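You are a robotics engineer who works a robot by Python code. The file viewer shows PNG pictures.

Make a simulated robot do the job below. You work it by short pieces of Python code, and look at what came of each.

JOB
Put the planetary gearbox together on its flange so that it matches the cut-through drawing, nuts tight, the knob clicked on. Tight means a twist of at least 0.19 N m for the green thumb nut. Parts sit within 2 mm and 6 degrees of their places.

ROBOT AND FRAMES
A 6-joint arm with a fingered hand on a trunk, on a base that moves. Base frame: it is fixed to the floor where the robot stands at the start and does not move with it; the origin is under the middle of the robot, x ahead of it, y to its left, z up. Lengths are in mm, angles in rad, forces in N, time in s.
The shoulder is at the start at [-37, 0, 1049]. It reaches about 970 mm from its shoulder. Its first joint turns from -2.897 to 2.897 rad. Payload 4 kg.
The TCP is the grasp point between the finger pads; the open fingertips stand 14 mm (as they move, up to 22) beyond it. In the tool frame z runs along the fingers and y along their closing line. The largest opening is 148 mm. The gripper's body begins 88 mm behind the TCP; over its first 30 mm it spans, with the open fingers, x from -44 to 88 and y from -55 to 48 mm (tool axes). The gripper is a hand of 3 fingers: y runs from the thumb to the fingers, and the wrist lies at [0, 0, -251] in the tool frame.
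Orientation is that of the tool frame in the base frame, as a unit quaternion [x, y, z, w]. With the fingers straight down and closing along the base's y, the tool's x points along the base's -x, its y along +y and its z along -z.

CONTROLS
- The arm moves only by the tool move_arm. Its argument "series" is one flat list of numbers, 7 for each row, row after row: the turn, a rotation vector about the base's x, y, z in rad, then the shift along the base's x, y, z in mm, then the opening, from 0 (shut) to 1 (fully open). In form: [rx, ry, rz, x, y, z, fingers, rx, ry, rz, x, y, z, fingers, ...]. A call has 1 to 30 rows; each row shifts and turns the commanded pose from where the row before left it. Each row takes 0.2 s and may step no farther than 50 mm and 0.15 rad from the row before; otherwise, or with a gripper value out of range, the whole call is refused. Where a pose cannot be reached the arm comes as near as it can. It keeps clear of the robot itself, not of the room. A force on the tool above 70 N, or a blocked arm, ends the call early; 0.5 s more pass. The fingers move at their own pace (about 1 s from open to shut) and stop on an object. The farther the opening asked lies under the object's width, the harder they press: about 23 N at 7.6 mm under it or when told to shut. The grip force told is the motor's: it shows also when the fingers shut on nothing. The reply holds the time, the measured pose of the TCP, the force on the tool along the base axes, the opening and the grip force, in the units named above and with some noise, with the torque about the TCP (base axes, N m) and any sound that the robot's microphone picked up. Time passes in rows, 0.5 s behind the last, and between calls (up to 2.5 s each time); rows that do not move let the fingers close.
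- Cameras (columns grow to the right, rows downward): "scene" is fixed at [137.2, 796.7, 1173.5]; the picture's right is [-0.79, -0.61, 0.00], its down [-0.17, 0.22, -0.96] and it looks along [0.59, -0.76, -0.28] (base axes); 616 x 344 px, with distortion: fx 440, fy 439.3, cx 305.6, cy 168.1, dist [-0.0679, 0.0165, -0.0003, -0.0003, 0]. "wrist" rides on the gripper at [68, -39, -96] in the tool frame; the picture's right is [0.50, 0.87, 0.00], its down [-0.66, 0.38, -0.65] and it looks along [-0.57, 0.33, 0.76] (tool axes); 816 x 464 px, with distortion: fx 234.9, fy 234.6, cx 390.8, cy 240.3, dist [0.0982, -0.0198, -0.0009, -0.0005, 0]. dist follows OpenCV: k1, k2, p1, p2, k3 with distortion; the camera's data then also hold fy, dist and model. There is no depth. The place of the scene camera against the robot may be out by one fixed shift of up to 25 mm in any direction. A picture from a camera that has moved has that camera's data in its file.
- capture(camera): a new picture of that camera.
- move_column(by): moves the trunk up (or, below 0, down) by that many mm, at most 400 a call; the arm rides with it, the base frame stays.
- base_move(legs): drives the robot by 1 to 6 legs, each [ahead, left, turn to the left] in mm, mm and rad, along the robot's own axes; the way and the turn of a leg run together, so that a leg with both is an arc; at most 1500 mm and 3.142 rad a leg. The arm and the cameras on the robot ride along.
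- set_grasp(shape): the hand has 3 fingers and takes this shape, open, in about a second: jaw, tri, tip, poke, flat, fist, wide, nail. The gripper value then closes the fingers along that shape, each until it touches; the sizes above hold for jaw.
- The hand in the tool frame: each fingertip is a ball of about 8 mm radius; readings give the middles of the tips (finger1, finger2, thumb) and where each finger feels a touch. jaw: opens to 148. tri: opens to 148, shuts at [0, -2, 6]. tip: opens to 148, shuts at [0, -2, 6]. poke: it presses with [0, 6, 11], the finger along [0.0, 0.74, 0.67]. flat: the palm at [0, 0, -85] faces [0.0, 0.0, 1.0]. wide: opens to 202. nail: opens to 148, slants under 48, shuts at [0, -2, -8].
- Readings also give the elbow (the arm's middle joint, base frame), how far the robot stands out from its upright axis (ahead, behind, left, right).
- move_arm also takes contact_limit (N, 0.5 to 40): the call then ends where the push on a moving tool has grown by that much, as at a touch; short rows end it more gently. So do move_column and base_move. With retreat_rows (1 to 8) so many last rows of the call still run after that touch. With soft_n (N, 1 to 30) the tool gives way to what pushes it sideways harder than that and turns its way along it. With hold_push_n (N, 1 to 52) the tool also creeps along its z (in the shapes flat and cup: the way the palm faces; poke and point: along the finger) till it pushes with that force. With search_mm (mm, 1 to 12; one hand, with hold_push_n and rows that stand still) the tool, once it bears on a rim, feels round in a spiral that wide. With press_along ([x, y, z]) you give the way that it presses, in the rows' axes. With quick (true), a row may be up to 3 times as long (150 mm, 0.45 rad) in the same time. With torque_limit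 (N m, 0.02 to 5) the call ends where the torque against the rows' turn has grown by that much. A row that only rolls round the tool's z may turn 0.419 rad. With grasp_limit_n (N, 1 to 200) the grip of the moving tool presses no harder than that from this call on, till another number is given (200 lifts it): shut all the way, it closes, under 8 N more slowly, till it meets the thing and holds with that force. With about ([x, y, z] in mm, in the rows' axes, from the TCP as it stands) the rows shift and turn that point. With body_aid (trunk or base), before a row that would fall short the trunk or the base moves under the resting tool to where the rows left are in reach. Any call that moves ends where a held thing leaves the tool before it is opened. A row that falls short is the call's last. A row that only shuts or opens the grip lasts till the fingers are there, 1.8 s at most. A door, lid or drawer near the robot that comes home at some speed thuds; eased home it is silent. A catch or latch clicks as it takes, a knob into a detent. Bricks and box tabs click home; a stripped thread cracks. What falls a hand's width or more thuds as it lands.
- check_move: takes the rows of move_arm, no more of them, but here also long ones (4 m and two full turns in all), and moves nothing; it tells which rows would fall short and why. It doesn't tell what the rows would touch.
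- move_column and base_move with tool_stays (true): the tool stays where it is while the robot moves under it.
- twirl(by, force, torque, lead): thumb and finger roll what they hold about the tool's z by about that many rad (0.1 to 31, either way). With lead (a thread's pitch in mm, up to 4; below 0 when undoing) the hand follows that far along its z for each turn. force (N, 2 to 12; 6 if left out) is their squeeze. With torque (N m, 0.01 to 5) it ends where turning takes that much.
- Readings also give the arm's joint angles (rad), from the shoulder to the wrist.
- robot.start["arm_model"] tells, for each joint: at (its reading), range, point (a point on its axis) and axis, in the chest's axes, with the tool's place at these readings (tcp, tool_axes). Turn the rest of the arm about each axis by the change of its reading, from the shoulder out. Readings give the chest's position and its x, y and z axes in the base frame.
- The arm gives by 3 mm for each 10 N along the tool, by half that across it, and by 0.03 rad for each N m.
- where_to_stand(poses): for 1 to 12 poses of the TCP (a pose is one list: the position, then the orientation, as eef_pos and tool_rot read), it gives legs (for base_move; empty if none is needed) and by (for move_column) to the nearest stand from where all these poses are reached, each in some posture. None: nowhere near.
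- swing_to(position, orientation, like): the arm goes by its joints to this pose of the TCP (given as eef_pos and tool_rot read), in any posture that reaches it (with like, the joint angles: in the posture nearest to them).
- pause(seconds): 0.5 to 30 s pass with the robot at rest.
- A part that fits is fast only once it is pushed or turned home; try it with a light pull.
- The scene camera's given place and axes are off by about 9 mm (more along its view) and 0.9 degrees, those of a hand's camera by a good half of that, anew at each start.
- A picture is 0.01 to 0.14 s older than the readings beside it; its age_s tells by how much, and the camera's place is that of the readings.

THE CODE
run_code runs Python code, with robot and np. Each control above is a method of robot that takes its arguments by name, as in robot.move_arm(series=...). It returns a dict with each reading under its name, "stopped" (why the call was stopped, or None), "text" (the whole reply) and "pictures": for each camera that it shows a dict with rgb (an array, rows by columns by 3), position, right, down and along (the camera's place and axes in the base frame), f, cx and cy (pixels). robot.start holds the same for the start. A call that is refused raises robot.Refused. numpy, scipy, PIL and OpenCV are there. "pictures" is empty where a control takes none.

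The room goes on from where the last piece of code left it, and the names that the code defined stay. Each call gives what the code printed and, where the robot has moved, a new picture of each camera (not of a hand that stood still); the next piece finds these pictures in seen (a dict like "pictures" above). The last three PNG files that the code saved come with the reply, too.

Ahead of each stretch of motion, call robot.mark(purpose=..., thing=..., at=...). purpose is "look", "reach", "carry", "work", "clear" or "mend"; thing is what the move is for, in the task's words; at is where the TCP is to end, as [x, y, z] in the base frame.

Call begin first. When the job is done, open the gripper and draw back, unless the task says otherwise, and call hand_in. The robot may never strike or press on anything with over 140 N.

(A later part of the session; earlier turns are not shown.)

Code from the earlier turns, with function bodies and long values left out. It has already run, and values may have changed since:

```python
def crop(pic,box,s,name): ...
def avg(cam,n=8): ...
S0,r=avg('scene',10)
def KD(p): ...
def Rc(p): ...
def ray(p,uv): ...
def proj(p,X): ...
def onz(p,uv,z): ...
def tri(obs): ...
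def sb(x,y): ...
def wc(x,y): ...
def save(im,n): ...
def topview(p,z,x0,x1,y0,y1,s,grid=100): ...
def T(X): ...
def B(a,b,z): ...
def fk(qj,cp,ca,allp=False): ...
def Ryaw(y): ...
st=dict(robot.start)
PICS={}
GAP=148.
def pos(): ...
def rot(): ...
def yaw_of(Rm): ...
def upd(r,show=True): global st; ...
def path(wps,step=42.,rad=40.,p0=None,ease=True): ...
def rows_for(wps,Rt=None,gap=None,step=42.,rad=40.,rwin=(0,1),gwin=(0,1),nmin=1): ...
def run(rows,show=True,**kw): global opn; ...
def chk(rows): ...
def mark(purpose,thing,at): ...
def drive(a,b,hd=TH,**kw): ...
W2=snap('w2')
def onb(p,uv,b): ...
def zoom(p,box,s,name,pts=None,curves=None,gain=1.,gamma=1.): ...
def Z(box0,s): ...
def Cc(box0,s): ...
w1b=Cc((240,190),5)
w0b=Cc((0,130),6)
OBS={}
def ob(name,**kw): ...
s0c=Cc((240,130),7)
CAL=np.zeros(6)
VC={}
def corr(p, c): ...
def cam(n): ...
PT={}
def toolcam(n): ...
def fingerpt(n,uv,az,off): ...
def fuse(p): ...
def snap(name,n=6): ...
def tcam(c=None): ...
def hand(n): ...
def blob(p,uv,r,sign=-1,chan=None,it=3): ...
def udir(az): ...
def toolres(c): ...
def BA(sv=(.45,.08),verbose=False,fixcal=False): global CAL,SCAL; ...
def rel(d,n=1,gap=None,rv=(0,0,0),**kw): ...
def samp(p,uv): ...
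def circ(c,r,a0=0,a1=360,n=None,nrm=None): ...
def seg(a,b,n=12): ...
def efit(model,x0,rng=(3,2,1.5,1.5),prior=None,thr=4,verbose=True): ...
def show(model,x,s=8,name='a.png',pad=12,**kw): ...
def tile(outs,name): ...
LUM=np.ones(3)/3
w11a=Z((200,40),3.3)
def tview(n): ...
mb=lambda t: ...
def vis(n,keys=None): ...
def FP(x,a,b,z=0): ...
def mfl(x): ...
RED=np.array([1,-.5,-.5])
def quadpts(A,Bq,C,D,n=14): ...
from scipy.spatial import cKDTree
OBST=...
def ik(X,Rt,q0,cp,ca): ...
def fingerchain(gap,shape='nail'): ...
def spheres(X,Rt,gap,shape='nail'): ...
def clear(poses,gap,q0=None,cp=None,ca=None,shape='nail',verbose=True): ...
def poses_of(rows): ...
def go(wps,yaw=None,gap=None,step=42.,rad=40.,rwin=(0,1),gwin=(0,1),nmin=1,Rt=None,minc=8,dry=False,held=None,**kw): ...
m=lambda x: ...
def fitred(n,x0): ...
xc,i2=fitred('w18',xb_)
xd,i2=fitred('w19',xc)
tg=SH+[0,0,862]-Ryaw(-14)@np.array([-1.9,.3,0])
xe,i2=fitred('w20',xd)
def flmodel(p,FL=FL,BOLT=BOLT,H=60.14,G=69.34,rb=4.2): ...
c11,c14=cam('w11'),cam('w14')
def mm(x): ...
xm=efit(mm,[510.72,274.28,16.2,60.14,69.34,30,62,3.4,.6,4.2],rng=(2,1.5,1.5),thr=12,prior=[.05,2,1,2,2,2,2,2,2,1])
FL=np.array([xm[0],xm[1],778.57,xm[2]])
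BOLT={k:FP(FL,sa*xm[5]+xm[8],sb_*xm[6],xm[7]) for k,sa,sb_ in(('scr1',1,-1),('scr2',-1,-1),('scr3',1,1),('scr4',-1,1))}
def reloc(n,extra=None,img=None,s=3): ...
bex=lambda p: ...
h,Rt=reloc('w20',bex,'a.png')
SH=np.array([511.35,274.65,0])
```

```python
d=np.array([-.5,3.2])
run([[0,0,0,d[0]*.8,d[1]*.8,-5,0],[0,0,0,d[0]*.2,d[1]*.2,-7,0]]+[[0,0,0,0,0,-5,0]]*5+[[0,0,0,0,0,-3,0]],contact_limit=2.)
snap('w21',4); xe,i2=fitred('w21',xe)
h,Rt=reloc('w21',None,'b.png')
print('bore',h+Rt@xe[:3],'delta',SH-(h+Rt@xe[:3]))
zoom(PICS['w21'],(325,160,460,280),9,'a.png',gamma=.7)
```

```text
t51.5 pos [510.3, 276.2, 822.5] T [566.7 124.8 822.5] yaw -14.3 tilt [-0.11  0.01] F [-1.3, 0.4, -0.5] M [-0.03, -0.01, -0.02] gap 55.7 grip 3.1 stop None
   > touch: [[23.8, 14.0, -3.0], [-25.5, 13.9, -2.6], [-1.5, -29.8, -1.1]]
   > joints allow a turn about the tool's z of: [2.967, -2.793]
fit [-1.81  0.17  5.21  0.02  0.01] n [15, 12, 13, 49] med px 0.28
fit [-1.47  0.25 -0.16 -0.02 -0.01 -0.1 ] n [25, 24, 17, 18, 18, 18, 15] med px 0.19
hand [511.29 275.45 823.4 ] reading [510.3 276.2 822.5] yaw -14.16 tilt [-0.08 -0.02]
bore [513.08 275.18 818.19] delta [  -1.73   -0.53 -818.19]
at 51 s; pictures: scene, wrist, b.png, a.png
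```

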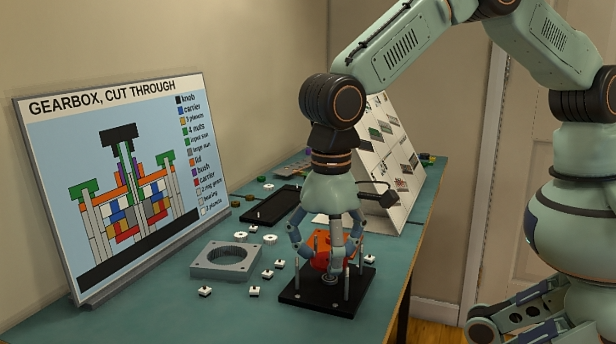

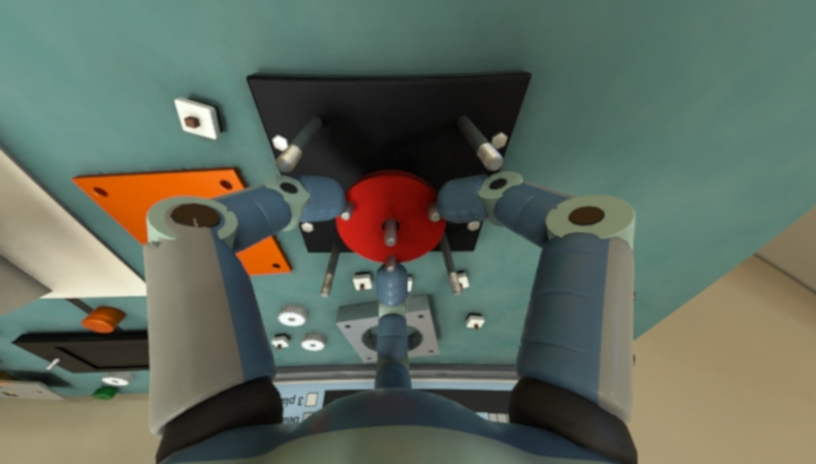

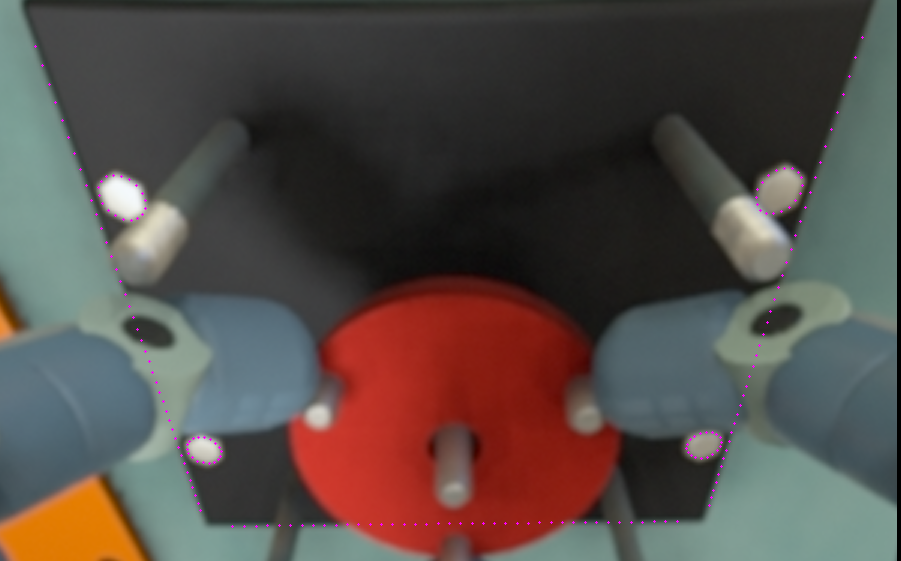

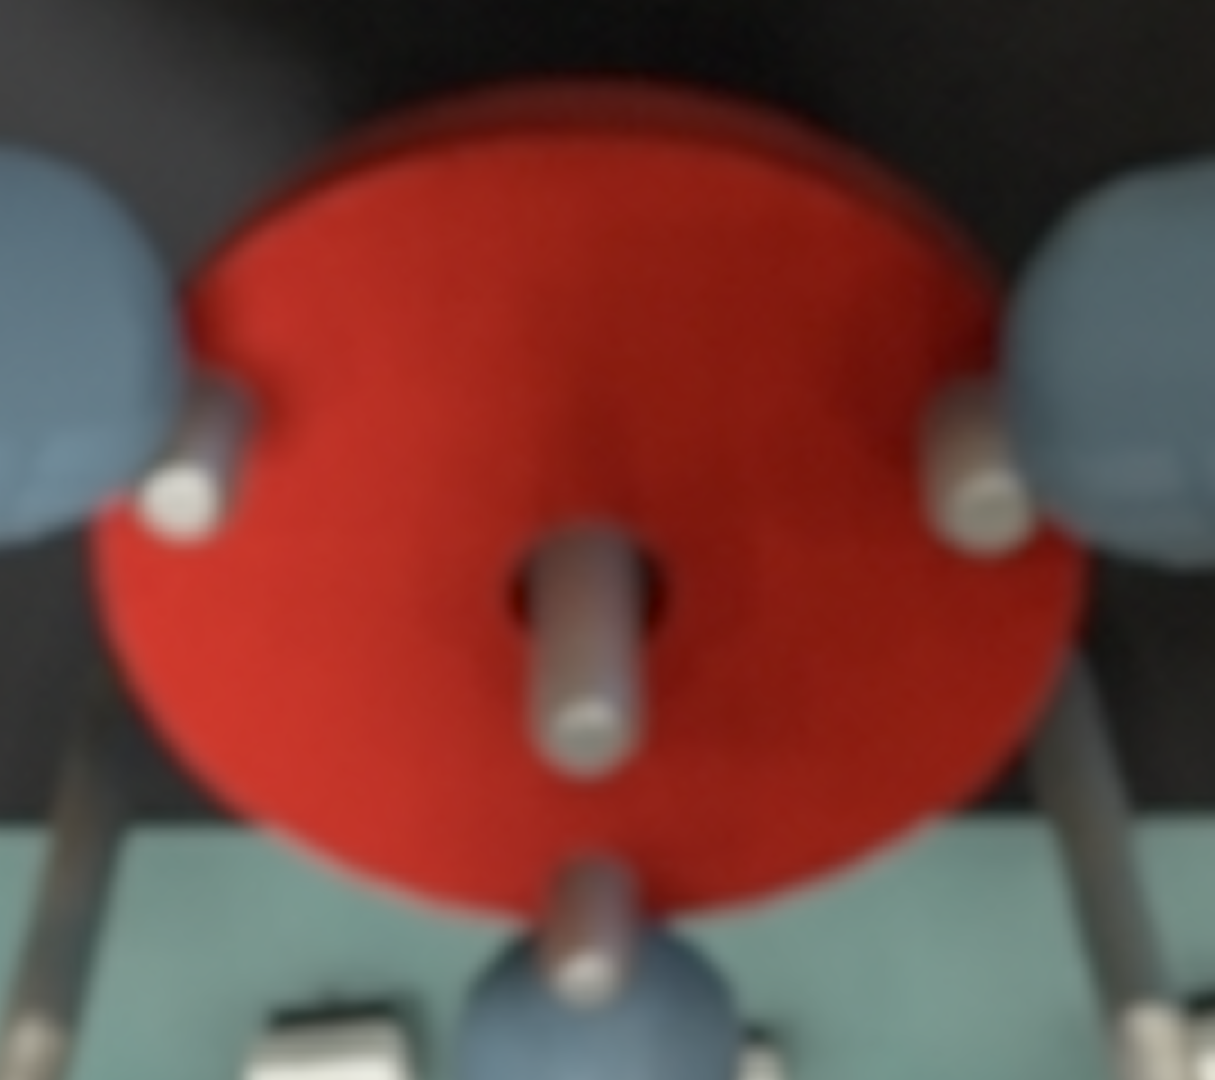

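```python
run([[0,0,0,-1.6,-.5,-1.5,0]]+[[0,0,0,0,0,-1.5,0]]*4+[[0,0,0,0,0,-2.5,0]]*4,contact_limit=1.8)
snap('w22',4); xe,i2=fitred('w22',xe)
h,Rt=reloc('w22',None)
print('bore',h+Rt@xe[:3],'delta',SH-(h+Rt@xe[:3]))
zoom(PICS['w22'],(250,130,530,300),5,'a.png',gamma=.7)
```

```text
t53.6 pos [509.1, 275.5, 804.9] T [565.3 124.5 804.9] yaw -14.3 tilt [-0.11  0.01] F [-0.3, -0.1, -0.4] M [0.02, 0.02, 0.02] gap 55.7 grip 2.8 stop None
   > touch: [[24.1, 14.1, -2.3], [-25.4, 13.8, -1.6], [-1.4, -28.8, -1.3]]
   > joints allow a turn about the tool's z of: [2.967, -2.793]
fit [-2.1   0.27  5.41  0.01  0.03] n [15, 13, 13, 37] med px 0.31
fit [-0.74  0.52 -0.26  0.01 -0.01 -0.1 ] n [25, 27, 29, 18, 18, 18, 18] med px 0.11
hand [509.82 275.2  805.49] reading [509.1 275.5 804.9] yaw -14.13 tilt [-0.07 -0.06]
bore [511.91 274.95 800.08] delta [  -0.56   -0.3  -800.08]
at 54 s; pictures: scene, wrist, a.png
```

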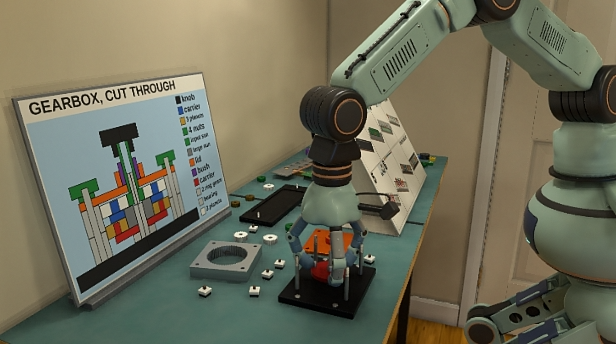

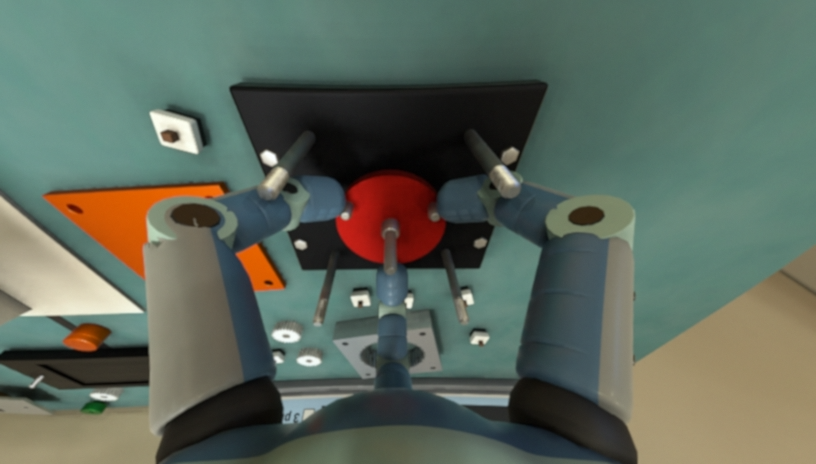

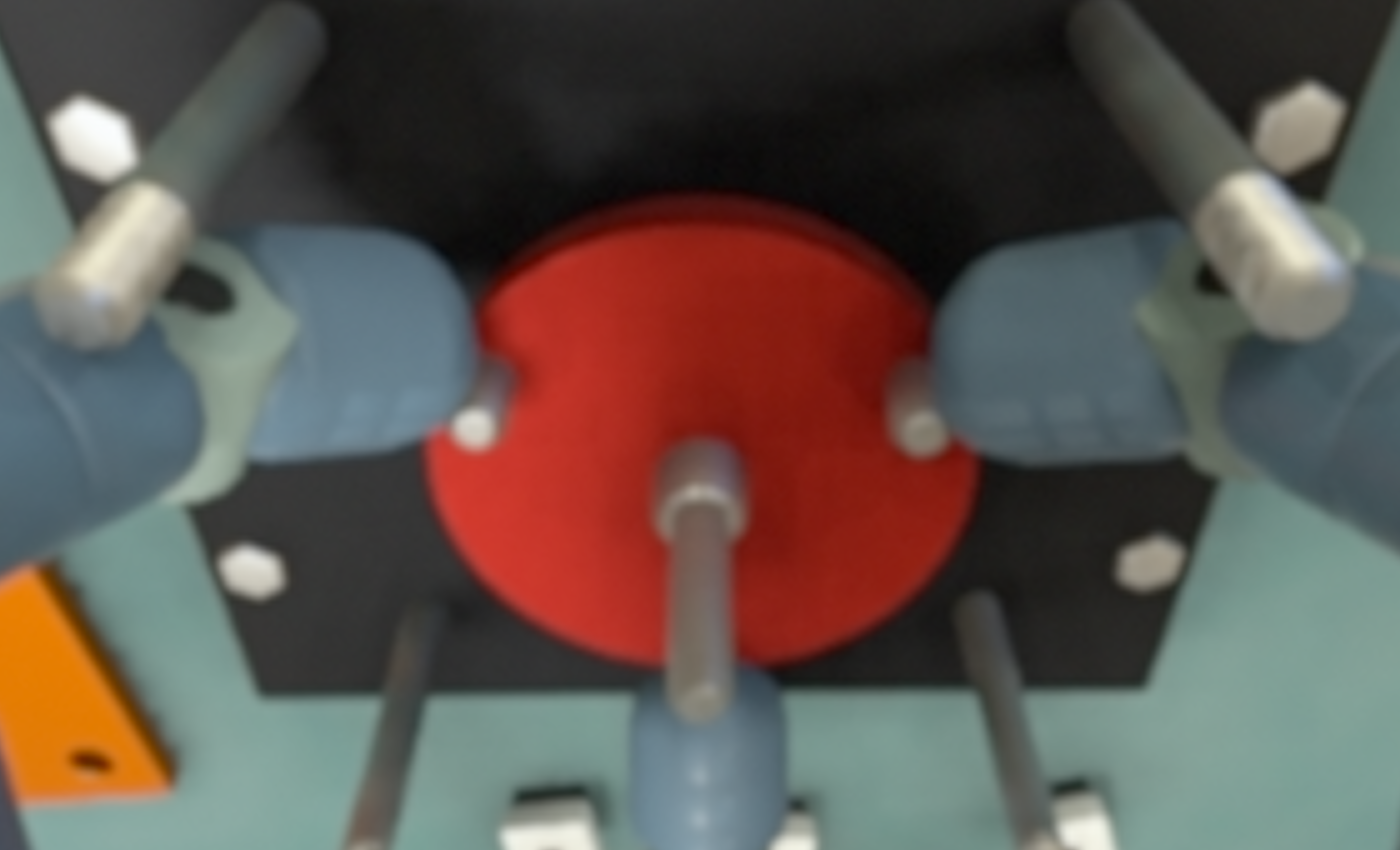

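```python
run([[0,0,0,0,0,-2,0]]*2+[[0,0,0,0,0,-1.2,0]]*4,contact_limit=1.8)
mark('clear','red carrier',pos()+[0,0,60])
run([[0,0,0,0,0,1,61/GAP],[0,0,0,0,0,3,61/GAP],[0,0,0,0,0,8,61/GAP],[0,0,0,0,0,12,61/GAP],[0,0,0,0,0,10,61/GAP]])
snap('w23'); h,Rt=reloc('w23')
c=cam('w23'); m=lambda x:[(c,circ(x[:3],30.25,-60,120,nrm=x[3:5]),-RED),(c,circ(x[:3],30.25,150,240,nrm=x[3:5]),-RED),(c,circ(x[:3],30.25,260,300,nrm=x[3:5]),-RED)]
xr=efit(m,[511.35,274.65,792.5,0,0],prior=[.3,.3,5,.1,.1]); show(m,xr,8,'a.png',gamma=.8)
```

```text
t55.5 pos [509.1, 276.2, 797.4] T [565.5 125.2 797.4] yaw -14.3 tilt [0. 0.] F [1.1, -0.4, 1.4] M [-0.03, -0.03, -0.01] gap 55.9 grip 2.8 stop stopped in row 6: the force on the tool changed by as much as was asked; the commanded pose now lies on the row's line, as far along as the tool got
   > touch: [[23.7, 14.7, -2.7], [-25.8, 14.6, -0.3], [-0.2, -28.0, -0.5]]
   > joints allow a turn about the tool's z of: [2.967, -2.793]
   > stopped in row 6: the force on the tool changed by as much as was asked; the commanded pose now lies on the row's line, as far along as the tool got
t57.0 pos [510.1, 276.0, 831.2] T [566.4 124.7 831.2] yaw -14.3 tilt [-0.11  0.01] F [0.8, -0.2, 0.3] M [0.02, -0.01, -0.01] gap 60.5 grip 0.1 stop None
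   > joints allow a turn about the tool's z of: [2.967, -2.793]
fit [-1.25  0.24 -0.87 -0.03 -0.   -0.06] n [26, 26, 36, 13, 18, 18, 15] med px 0.10
hand [510.26 274.6  832.32] reading [510.1 276.  831.2] yaw -14.14 tilt [-0.05  0.  ]
fit [511.32 274.98 792.98  -0.01   0.  ] n [28, 15, 8] med px 0.06
at 57 s; pictures: scene, wrist, a.png
```

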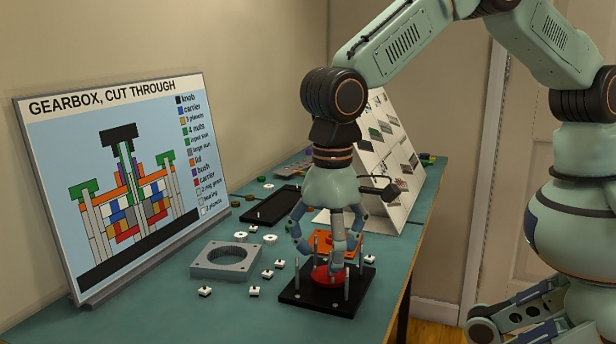

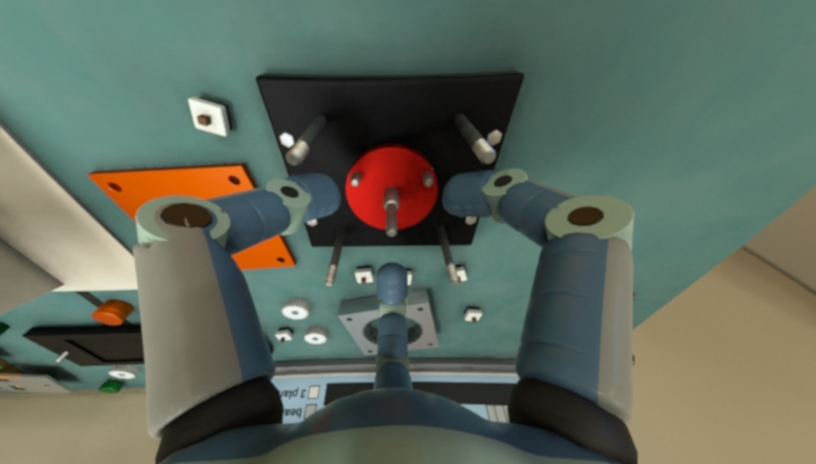

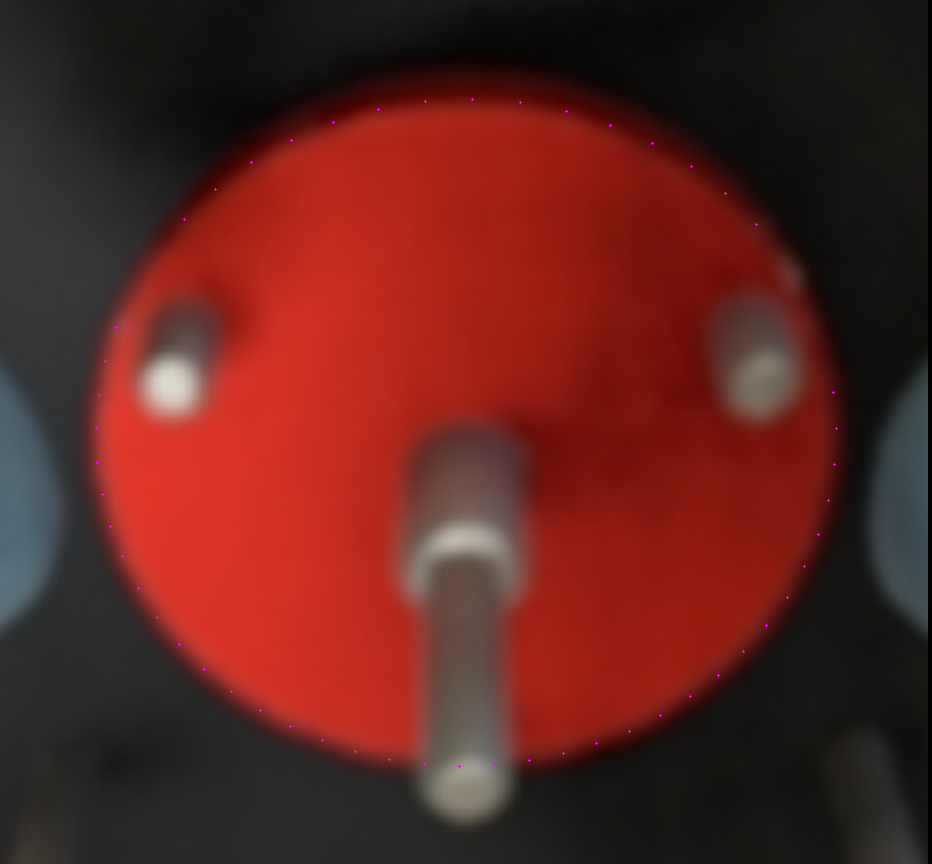

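```python
w15b=Z((620,270),6); w15c=lambda x,y:Z((260,310),6)(x-1180,y); w11c=Cc((0,280),5)
ob('brA',w15=w15b(725,648),scene=sb(328,363)); ob('brB',w15=w15b(565,606),scene=sb(399,332))
ob('wp3',w15=w15b(194,552),w11=w11c(729,328),scene=sb(495,277)); ob('sunI',w15=w15b(897,436),scene=s0c(559,285))
ob('nutC',w11=w11c(661,404),scene=sb(456,237)); ob('br3',w15=w15c(1459,213)); ob('bush',w15=w15c(1697,276),scene=s0c(480,137),w19=(350.3,357.5))
ob('nutB',scene=sb(605,478),w20=(255.3,283.5))
ob('drBR',w15=w15b(897,657),scene=(231,207))
BA()
for k in ('brA','brB','br3','wp3','sunI','nutC','nutB','bush','drBR','wp1','wp2'): print(k,PT[k],T(PT[k]))
tile([zoom(PICS['w16'],(630,310,816,450),5,None,pts=vis('w16'),gamma=.7),zoom(PICS['w23'],(0,290,170,410),5,None,pts=vis('w23'),gamma=.7)],'a.png')
tile([zoom(PICS['w20'],(0,260,300,390),5,None,pts=vis('w20'),gamma=.7)],'b.png')
tile([zoom(S0,(180,60,260,230),6,None,gamma=.8),zoom(W2,(600,255,816,420),5,None)],'c.png');
```

```text
CAL [-0.77  2.23 -2.79 -0.22  0.18  0.26] sd [0.2  1.04 2.21 0.07 0.06 0.05] SCAL [-7.47  4.89 22.42 -0.76 -0.46 -0.2 ] rms 0.2539883970731504 tool [-1.18  0.07 -0.36  0.77  0.53  0.28  0.99 -0.21  0.21]
  big ('bp1', 'w3') [-0.13  1.07]
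  big ('drBR', 'scene') [-0.26 -0.92]
  big ('scr4', 'w11') [-0.81  1.84]
  big ('stBL', 'w11') [0.08 2.01]
brA [889.62 125.09 777.81] [ 889.6 -125.   777.8]
brB [892.26  74.82 777.49] [ 878.3 -174.   777.5]
br3 [1051.12 -398.06  777.12] [ 900.7 -672.4  777.1]
wp3 [908.59 -11.55 778.  ] [ 870.2 -261.5  778. ]
sunI [807.06 -98.78 818.28] [ 748.6 -317.4  818.3]
nutC [969.63 -46.06 779.06] [ 919.4 -311.5  779.1]
nutB [686.32 161.18 787.9 ] [704.2 -34.2 787.9]
bush [1041.82 -351.64  785.43] [ 904.5 -625.2  785.4]
drBR [874.83 152.52 779.99] [883.  -94.5 780. ]
wp1 [696.4  213.06 778.58] [728.1  12.9 778.6]
wp2 [752.13 239.57 778.62] [789.   23.  778.6]
at 57 s; pictures: a.png, b.png, c.png
```

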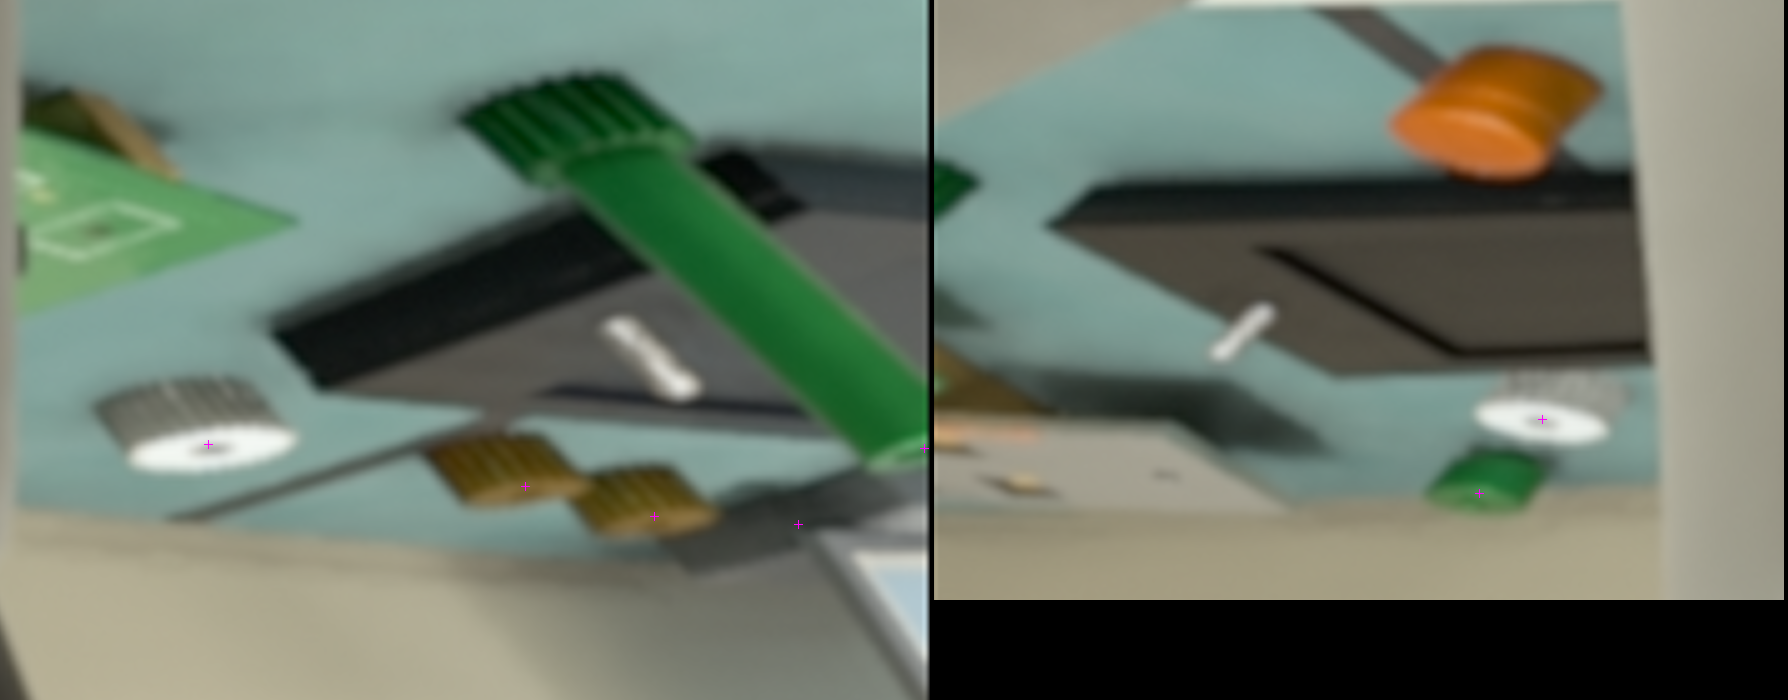

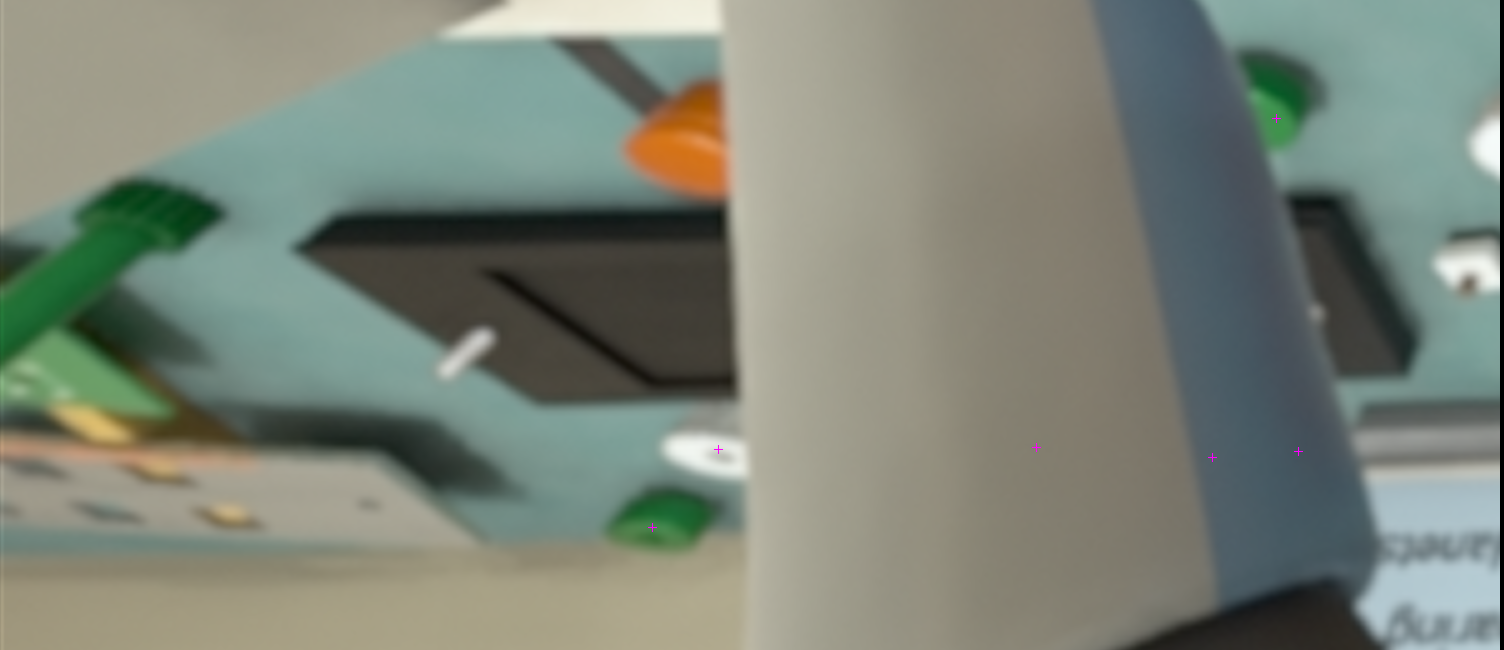

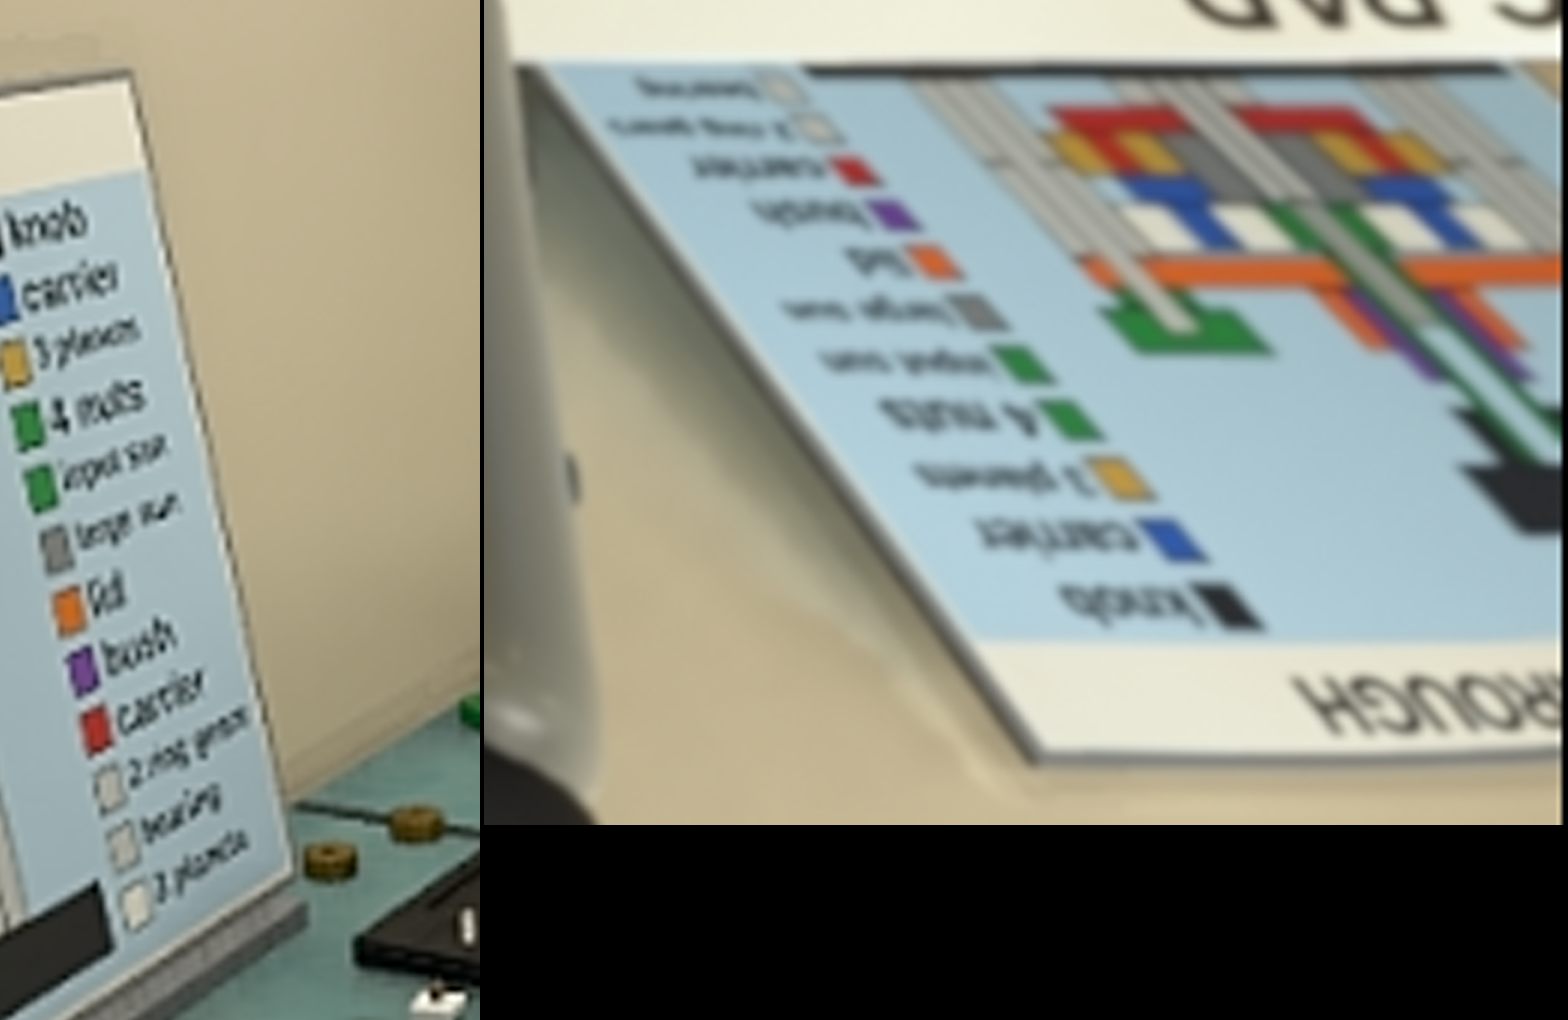

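```python
CAL0=np.array([-0.84,2.46,-4.2,-0.21,0.21,0.3]); CAL=CAL0.copy()
def toolres(c): return (c-CAL0)/.003
ob('drTR',scene=(180+131/6,60+71/6),w2=(600+(1036-484)/5,255+763/5))
ob('drTL',scene=(12.2,98.3),w1=(0,0)); del OBS['drTL']
keep={k:VC[k].copy() for k in VC}
OBS['scr4']['w11']=w11a(922,271); del OBS['stBL']['w11']; del OBS['nutB']['w20']
BA()
for k in ('drTR','drBR','brA','brB','br3','shaft','stFL','stFR','stBL','stBR','scr2','cardTR','cardBR','tabBR','tabFR','sunL','bp0'): print(k,PT[k],T(PT[k]))
sc=cam('scene'); PT['nutB']=onz(sc,sb(605,478),781)[0]; print('nutB',T(PT['nutB']))
# room corner
def vline(obs):
    A=[];b=[]
    for p,uv in obs:
        d=ray(p,uv)[0]; n=np.array([-d[1],d[0]]); n/=np.linalg.norm(n); A.append(n); b.append(n@p['position'][:2])
    x=np.linalg.lstsq(np.array(A),np.array(b),rcond=None)[0]; return T([*x,0]),np.array(A)@x-b
print('corner',vline([(sc,(326.6,135)),(cam('w15'),(70,336)),(cam('w1'),w1b(280,770)),(cam('start'),w0b(250,1040))]))
print('foot',T(onz(sc,[(93,310),(231,214)],769.3)),T(onz(cam('w23'),[(300,360),(500,358)],769.3)),T(onz(cam('w20'),[(272.3,340.5)],769.3)))
c11,c14=cam('w11'),cam('w14')
def mm(x):
    F_=np.array([x[0],x[1],x[10],x[2]]); Bo={k:FP(F_,sa*x[5]+x[8],sb_*x[6],x[7]) for k,sa,sb_ in(('scr1',1,-1),('scr2',-1,-1),('scr3',1,1),('scr4',-1,1))}
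    return flmodel(c11,F_,Bo,x[3],x[4],x[9])+flmodel(c14,F_,Bo,x[3],x[4],x[9])
xm=efit(mm,[510.72-1.58,274.3-.45,16.2,60.09,69.35,30,61.93,3.36,.82,4.05,780.6],rng=(2,1.5,1.5),thr=12,prior=[2,2,1,.02,.02,.02,.02,.02,.02,.02,2])
FL=np.array([xm[0],xm[1],xm[10],xm[2]]); BOLT={k:FP(FL,sa*xm[5]+xm[8],sb_*xm[6],xm[7]) for k,sa,sb_ in(('scr1',1,-1),('scr2',-1,-1),('scr3',1,1),('scr4',-1,1))}
SH=np.array([511.35,274.7,0])+[FL[0]-510.72,FL[1]-274.3,0]; print('FL',FL,'SH',SH,T(SH))
ZT=769.3; GC=np.array([0,-.6,0])
t=tcam()
def fp(uv,az,off=9.5):
    u=udir(az); n=np.array([-u[1],u[0],0]); n*=np.sign(n@t['position']); d=ray(t,uv)[0]
    X=t['position']+d*(off-t['position']@n)/(d@n); return np.round([X@u,X[2]],1)
for n,g,pts in (('w10',23.4,[(463.5,199),(547,218),(318,198),(232,217)]),('w14',30.7,[(475,194.5),(564,217),(307,193),(222,216)]),('w9',37.5,[(482.5,192.5),(574,217),(300.5,189.5),(216,216)]),('w22',55.7,[(498,184),(585,216),(288,187.5),(196,215)]),('w15',63.5,[(504.7,178.5),(582,216),(292.3,192.3),(191,215)]),('start',148,[(573.9,149.9),(593,216),(207.6,150.5),(195,215.3)])):
    print(g,[fp(pts[i],30 if i<2 else -90) for i in range(4)])
```

```text
CAL [-0.84  2.46 -4.2  -0.21  0.21  0.3 ] sd [0. 0. 0. 0. 0. 0.] SCAL [-7.55  2.65 20.12 -0.8  -0.43 -0.19] rms 0.20030327278167182 tool [ 0.   -0.    0.   -0.01 -0.02  0.01]
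  big ('bp1', 'w3') [-0.13  1.07]
  big ('drBR', 'scene') [-0.26 -0.92]
drTR [ 924.26  171.4  1085.83] [ 935.7  -90.  1085.8]
drBR [874.35 152.96 781.54] [882.6 -94.  781.5]
brA [889.15 125.48 779.33] [ 889.3 -124.5  779.3]
brB [891.78  75.14 778.97] [ 877.9 -173.6  779. ]
br3 [1050.48 -398.36  778.19] [ 900.  -672.5  778.2]
shaft [509.6  274.15 835.97] [565.4 123.1 836. ]
stFL [460.42 301.1  837.7 ] [525.6 162.5 837.7]
stFR [482.35 224.97 838.18] [525.7  83.3 838.2]
stBL [537.05 323.68 837.65] [605.5 163.1 837.7]
stBR [558.76 247.   838.24] [605.2  83.4 838.2]
scr2 [498.36 206.29 783.69] [535.9  60.9 783.7]
cardTR [ 766.35 -325.16 1035.42] [ 647.  -523.8 1035.4]
cardBR [ 622.24 -366.57  774.4 ] [ 497.1 -523.9  774.4]
tabBR [1125.43 -482.77  768.86] [ 948.8 -774.3  768.9]
tabFR [ 655.65 -618.08  769.9 ] [ 459.9 -774.9  769.9]
sunL [ 710.64 -551.49  784.62] [ 531.1 -726.   784.6]
bp0 [ 748.49 -397.97  782.25] [ 609.8 -588.9  782.2]
nutB [712.2 -51.8 781. ]
corner (array([ 952.8, -949.4,    0. ]), array([-0.19,  0.54, -0.8 ,  0.42]))
foot [[871.6 320.5 769.3]
 [873.2 -78.6 769.3]] [[874.9 -19.6 769.3]
 [872.5 290.9 769.3]] [[875.2 -77.1 769.3]]
fit [509.06 273.9   16.16  60.09  69.34  30.    61.93   3.36   0.82   4.05 780.75] n [29, 31, 4, 0, 18, 0, 15, 23, 22, 28, 18, 18, 18, 16] med px 0.10
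FL [509.06 273.9  780.75  16.16] SH [509.69 274.3    0.  ] [565.6 123.2   0. ]
23.4 [array([ 39.7, -15.4]), array([ 58.2, -42.2]), array([ 40.8, -15. ]), array([ 59.9, -42.1])]
30.7 [array([ 44.3, -15.9]), array([ 61.6, -44.2]), array([ 45.3, -15. ]), array([ 62. , -43.1])]
37.5 [array([ 47. , -16.8]), array([ 63.3, -45.5]), array([ 48. , -14.6]), array([ 63.1, -43.9])]
55.7 [array([ 53.2, -15.9]), array([ 65.3, -46.4]), array([ 52.1, -16.8]), array([ 66.6, -45.9])]
63.5 [array([ 56.1, -14.4]), array([ 64.8, -46.1]), array([ 50. , -18.6]), array([ 67.3, -46.5])]
148 [array([ 77.7, -16.3]), array([ 66.5, -47.4]), array([ 78.3, -16.2]), array([ 66.7, -46.2])]
at 57 s; pictures: none, as the robot has not moved
```

```python
OBST['card']=quadpts(B(495,-103.7,774),B(496,-524,774),B(648,-524,1036),B(648,-103.7,1036),40)
OBST['drawing']=np.vstack([quadpts(B(883+t_,-91,780),B(883+t_,322,780),B(935+t_,322,1087),B(935+t_,-91,1087),45) for t_ in (0,8)]+[quadpts(B(872,-78,780),B(872,322,780),B(935,322,780),B(935,-78,780),25)])
OBST['wall']=quadpts(B(952,-900,760),B(952,500,760),B(952,500,1300),B(952,-900,1300),110)
OBST['studs']=np.vstack([FP([*SH[:2],781,16.16],sa*37.0+sa*2.9+3*np.cos(t_),sb_*39.9+3*np.sin(t_),z_) for sa in(-1,1) for sb_ in(-1,1) for t_ in np.linspace(0,6.283,12,endpoint=False) for z_ in np.arange(0,57.5,1.5)])
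TREE={k:cKDTree(v) for k,v in OBST.items()}
def fingerchain(gap,shape='nail'):
    r=gap/2+8
    if shape=='nail':
        zt=np.interp(gap,[48,72],[-8,6]); dip=[np.interp(gap,[0,23.4,37.5,55.7,63.5,148],[28,40.5,47.5,53,56,78]),-15.7]; pip=[np.interp(gap,[0,23.4,37.5,55.7,148],[52,59.3,63.2,66,66.7]),-44]
    else:
        zt=6; dip=[np.interp(gap,[0,21,38,59,148],[24,33,42,53,78]),-14]; pip=[np.interp(gap,[0,21,38,59,148],[44,50,56,60.5,66.7]),-43]
    return [np.array([r+1.5,zt-1.]),np.array(dip),np.array(pip),np.array([33,-88])]
def spheres(X,Rt,gap,shape='nail'):
    S=[];ch=fingerchain(gap,shape)
    for az in (30,150,270):
        for a,b in zip(ch[:-1],ch[1:]):
            for t in np.linspace(0,1,9):
                c=a+(b-a)*t; S.append([*(udir(az)*c[0]+[0,0,c[1]]),10,0])
    for az in range(0,360,15):
        for z,r in ((-93,40),(-103,39),(-113,35),(-125,29)): S.append([*(udir(az)*r+[0,0,z]),8,1])
    for z,r in ((-145,34),(-170,36),(-195,46),(-220,50)): S.append([0,0,z,r,1])
    S+=[[72,-42,-100,18,2],[80,-46,-112,20,2],[55,-32,-115,18,2]]
    S=np.array(S,float); S[:,:3]=S[:,:3]@Rt.T+X; return S
S3,_=avg('scene',4); zoom(S3,(280,0,450,200),6,'a.png',gamma=.7)
mark('reach','brass planet',[*PT['brB'][:2],772])
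go([pos()+[0,0,72]],gap=40,minc=-2,gwin=(.3,1))
drive(375,-340)
print(st['text'])
```

```text
ik err 0.0 q [-0.9   0.71  0.    1.22 -0.15  1.11 -0.09] {'studs': (np.float64(29.8), 'finger', 0)}
t57.9 pos [511.4, 276.1, 903.8] T [567.7 124.4 903.8] yaw -14.3 tilt [-0.11  0.01] F [0.2, 0.3, 0.3] M [-0.01, -0.03, 0.01] gap 49.2 grip 0.1 stop None
   > joints allow a turn about the tool's z of: [2.967, -2.793]
t59.7 pos [680.8, 339.6, 903.3] T [748.  138.8 903.3] yaw -13.7 tilt [-0.11  0.01] F [-0.6, -0.3, 0.5] M [0.03, 0.01, -0.03] gap 40.2 grip 0.0 stop None
robot [ 377.3 -339.3    0. ] 16.04281826366305 out [448.0, 309.0, 549.0, 260.0] chest [ 311.7 -339.2 1053.8]
time: 59.7
eef_pos: [680.8, 339.6, 903.3]
tool_rot: [0.119, 0.993, 0.0, -0.001]
contact_force: [-0.6, -0.3, 0.5]
wrist_torque: [0.03, 0.01, -0.03]
finger_gap: 40.2
grasp_force: 0.0
shape: nail
fingertips: [[24.6, 13.9, -8.0], [-23.5, 13.8, -8.7], [0.0, -29.3, -9.0]]
joint angles: [-0.895, 0.71, 0.0, 1.208, -0.155, 1.115, -0.093]
elbow: [568.0, 31.0, 1270.0]
trunk travel left (down, up): [-200.0, 117.0]
robot x, y, heading: [456.2, -222.2, 0.28]
stands out: [448.0, 309.0, 549.0, 260.0]
chest position: [393.1, -240.2, 1053.8]
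chest axes: [[0.945, 0.2736, -0.1791], [-0.2781, 0.9605, 0.0], [0.1721, 0.0498, 0.9838]]
at 60 s; pictures: scene, wrist, a.png
```

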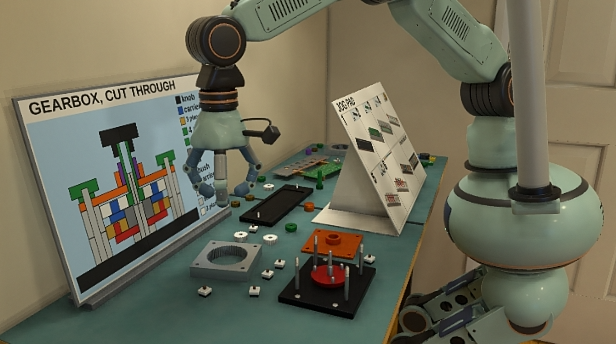

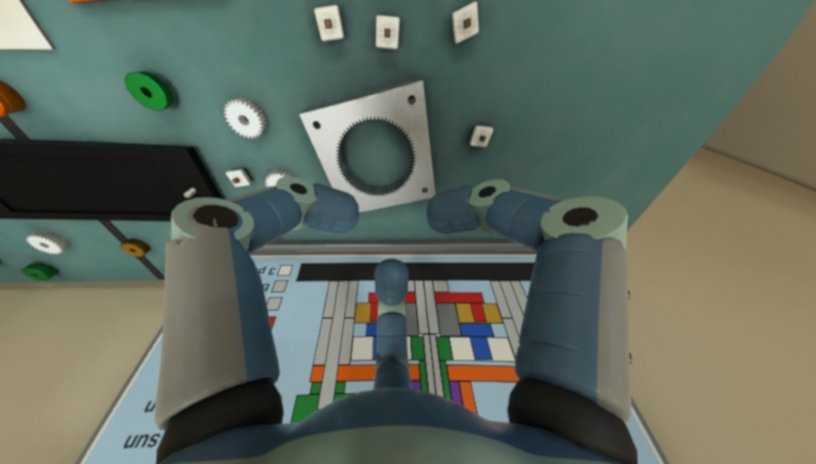

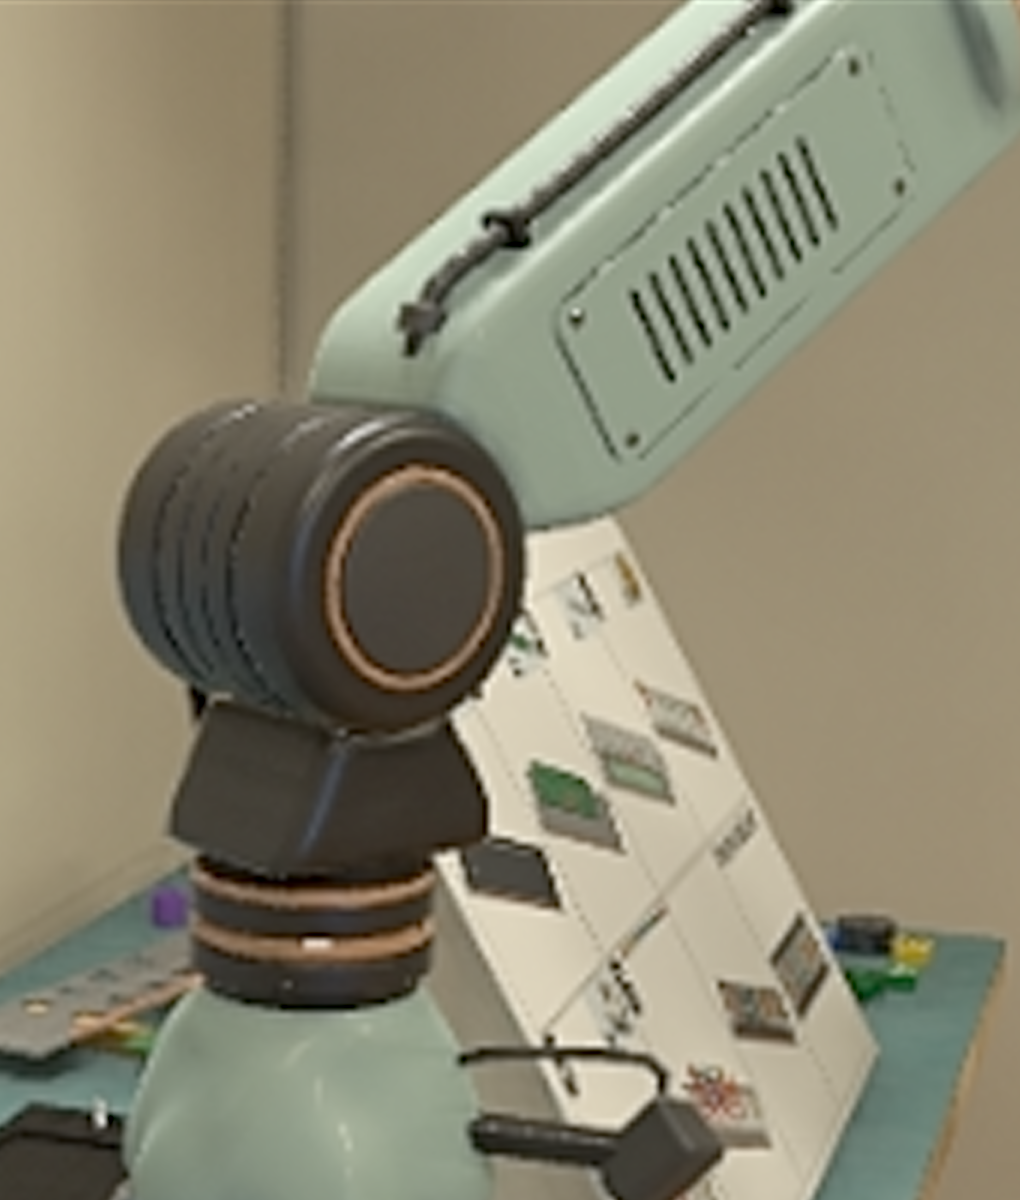

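```python
W24=snap('w24'); sc=cam('scene')
print('mast',T(onb(sc,[(535,205),(524,10)],-15)),'chest',T(onb(sc,[(447,215)],-340)),'thigh',T(onb(sc,[(480,268),(400,315)],-220)))
zoom(W24,(0,60,460,300),4,'a.png',pts=vis('w24'),gamma=.8)
import inspect
def clear(poses,gap,q0=None,cp=None,ca=None,shape='nail',verbose=True):
    q=np.array(st['joint angles'] if q0 is None else q0); cp=np.array(st['chest position'] if cp is None else cp); ca=st['chest axes'] if ca is None else ca
    best={};worst=0
    for i,(X,Rt) in enumerate(poses):
        q,e=ik(X,Rt,q,cp,ca); worst=max(worst,e); _,_,pp=fk(q,cp,ca,True)
        S=spheres(X,Rt,gap[i] if np.ndim(gap) else gap,shape); A=[[*pp[5],54,3]]
        for t in np.linspace(0,1,9): A+=[[*(pp[5]+(pp[3]-pp[5])*t),50+12*t,4],[*(pp[3]+(pp[1]-pp[3])*t),62,5]]
        S=np.vstack([S,A])
        for k,tr in TREE.items():
            d=tr.query(S[:,:3])[0]-S[:,3]; j=d.argmin()
            if k not in best or d[j]<best[k][0]: best[k]=(float(round(d[j],1)),['finger','palm','cam','wrist','fore','upper'][int(S[j,4])],i)
    if verbose: print('ik err %.1f'%worst,'q',q,{k:v for k,v in best.items() if v[0]<50})
    return min(v[0] for v in best.values()),worst,q
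for k in ('brA','brB','br3'):
    for y in (-14,46,-74):
        print(k,y,end=' '); clear([(np.array([*PT[k][:2],770]),Ryaw(y))],33,q0=[-.3,.9,0,.9,0,1.2,-1.6-np.radians(y-16)])
```

```text
mast [[ 269.6  -15.   907. ]
 [ 323.6  -15.  1200.9]] chest [[ 419.1 -340.   736.6]] thigh [[ 330.5 -220.   671.2]
 [ 496.6 -220.   505.2]]
brA -14 ik err 0.0 q [-0.37  0.76  0.    1.45 -0.09  0.77 -0.61] {'drawing': (-6.5, 'palm', 0), 'wall': (-8.7, 'finger', 0)}
brA 46 ik err 0.0 q [-0.37  0.76  0.    1.45 -0.09  0.77 -1.66] {'drawing': (-6.5, 'palm', 0), 'wall': (8.7, 'wrist', 0)}
brA -74 ik err 0.0 q [-0.37  0.76  0.    1.45 -0.09  0.77  0.44] {'drawing': (-6.5, 'palm', 0), 'wall': (8.7, 'wrist', 0)}
brB -14 ik err 0.0 q [-0.3   0.7   0.    1.57 -0.08  0.7  -0.69] {'drawing': (36.8, 'palm', 0), 'wall': (2.2, 'finger', 0)}
brB 46 ik err 0.0 q [-0.3   0.7   0.    1.57 -0.08  0.7  -1.74] {'drawing': (21.3, 'finger', 0), 'wall': (20.0, 'wrist', 0)}
brB -74 ik err 0.0 q [-0.3   0.7   0.    1.57 -0.08  0.7   0.36] {'drawing': (21.3, 'finger', 0), 'wall': (20.1, 'wrist', 0)}
br3 -14 ik err 0.0 q [ 0.54  0.92  0.    1.12  0.11  0.95 -1.65] {'wall': (-7.9, 'finger', 0)}
br3 46 ik err 0.0 q [ 0.54  0.92  0.    1.12  0.11  0.95 -2.69] {'wall': (-2.0, 'wrist', 0)}
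br3 -74 ik err 0.0 q [ 0.54  0.92  0.    1.12  0.11  0.95 -0.6 ] {'wall': (-2.0, 'wrist', 0)}
at 60 s; pictures: a.png
```

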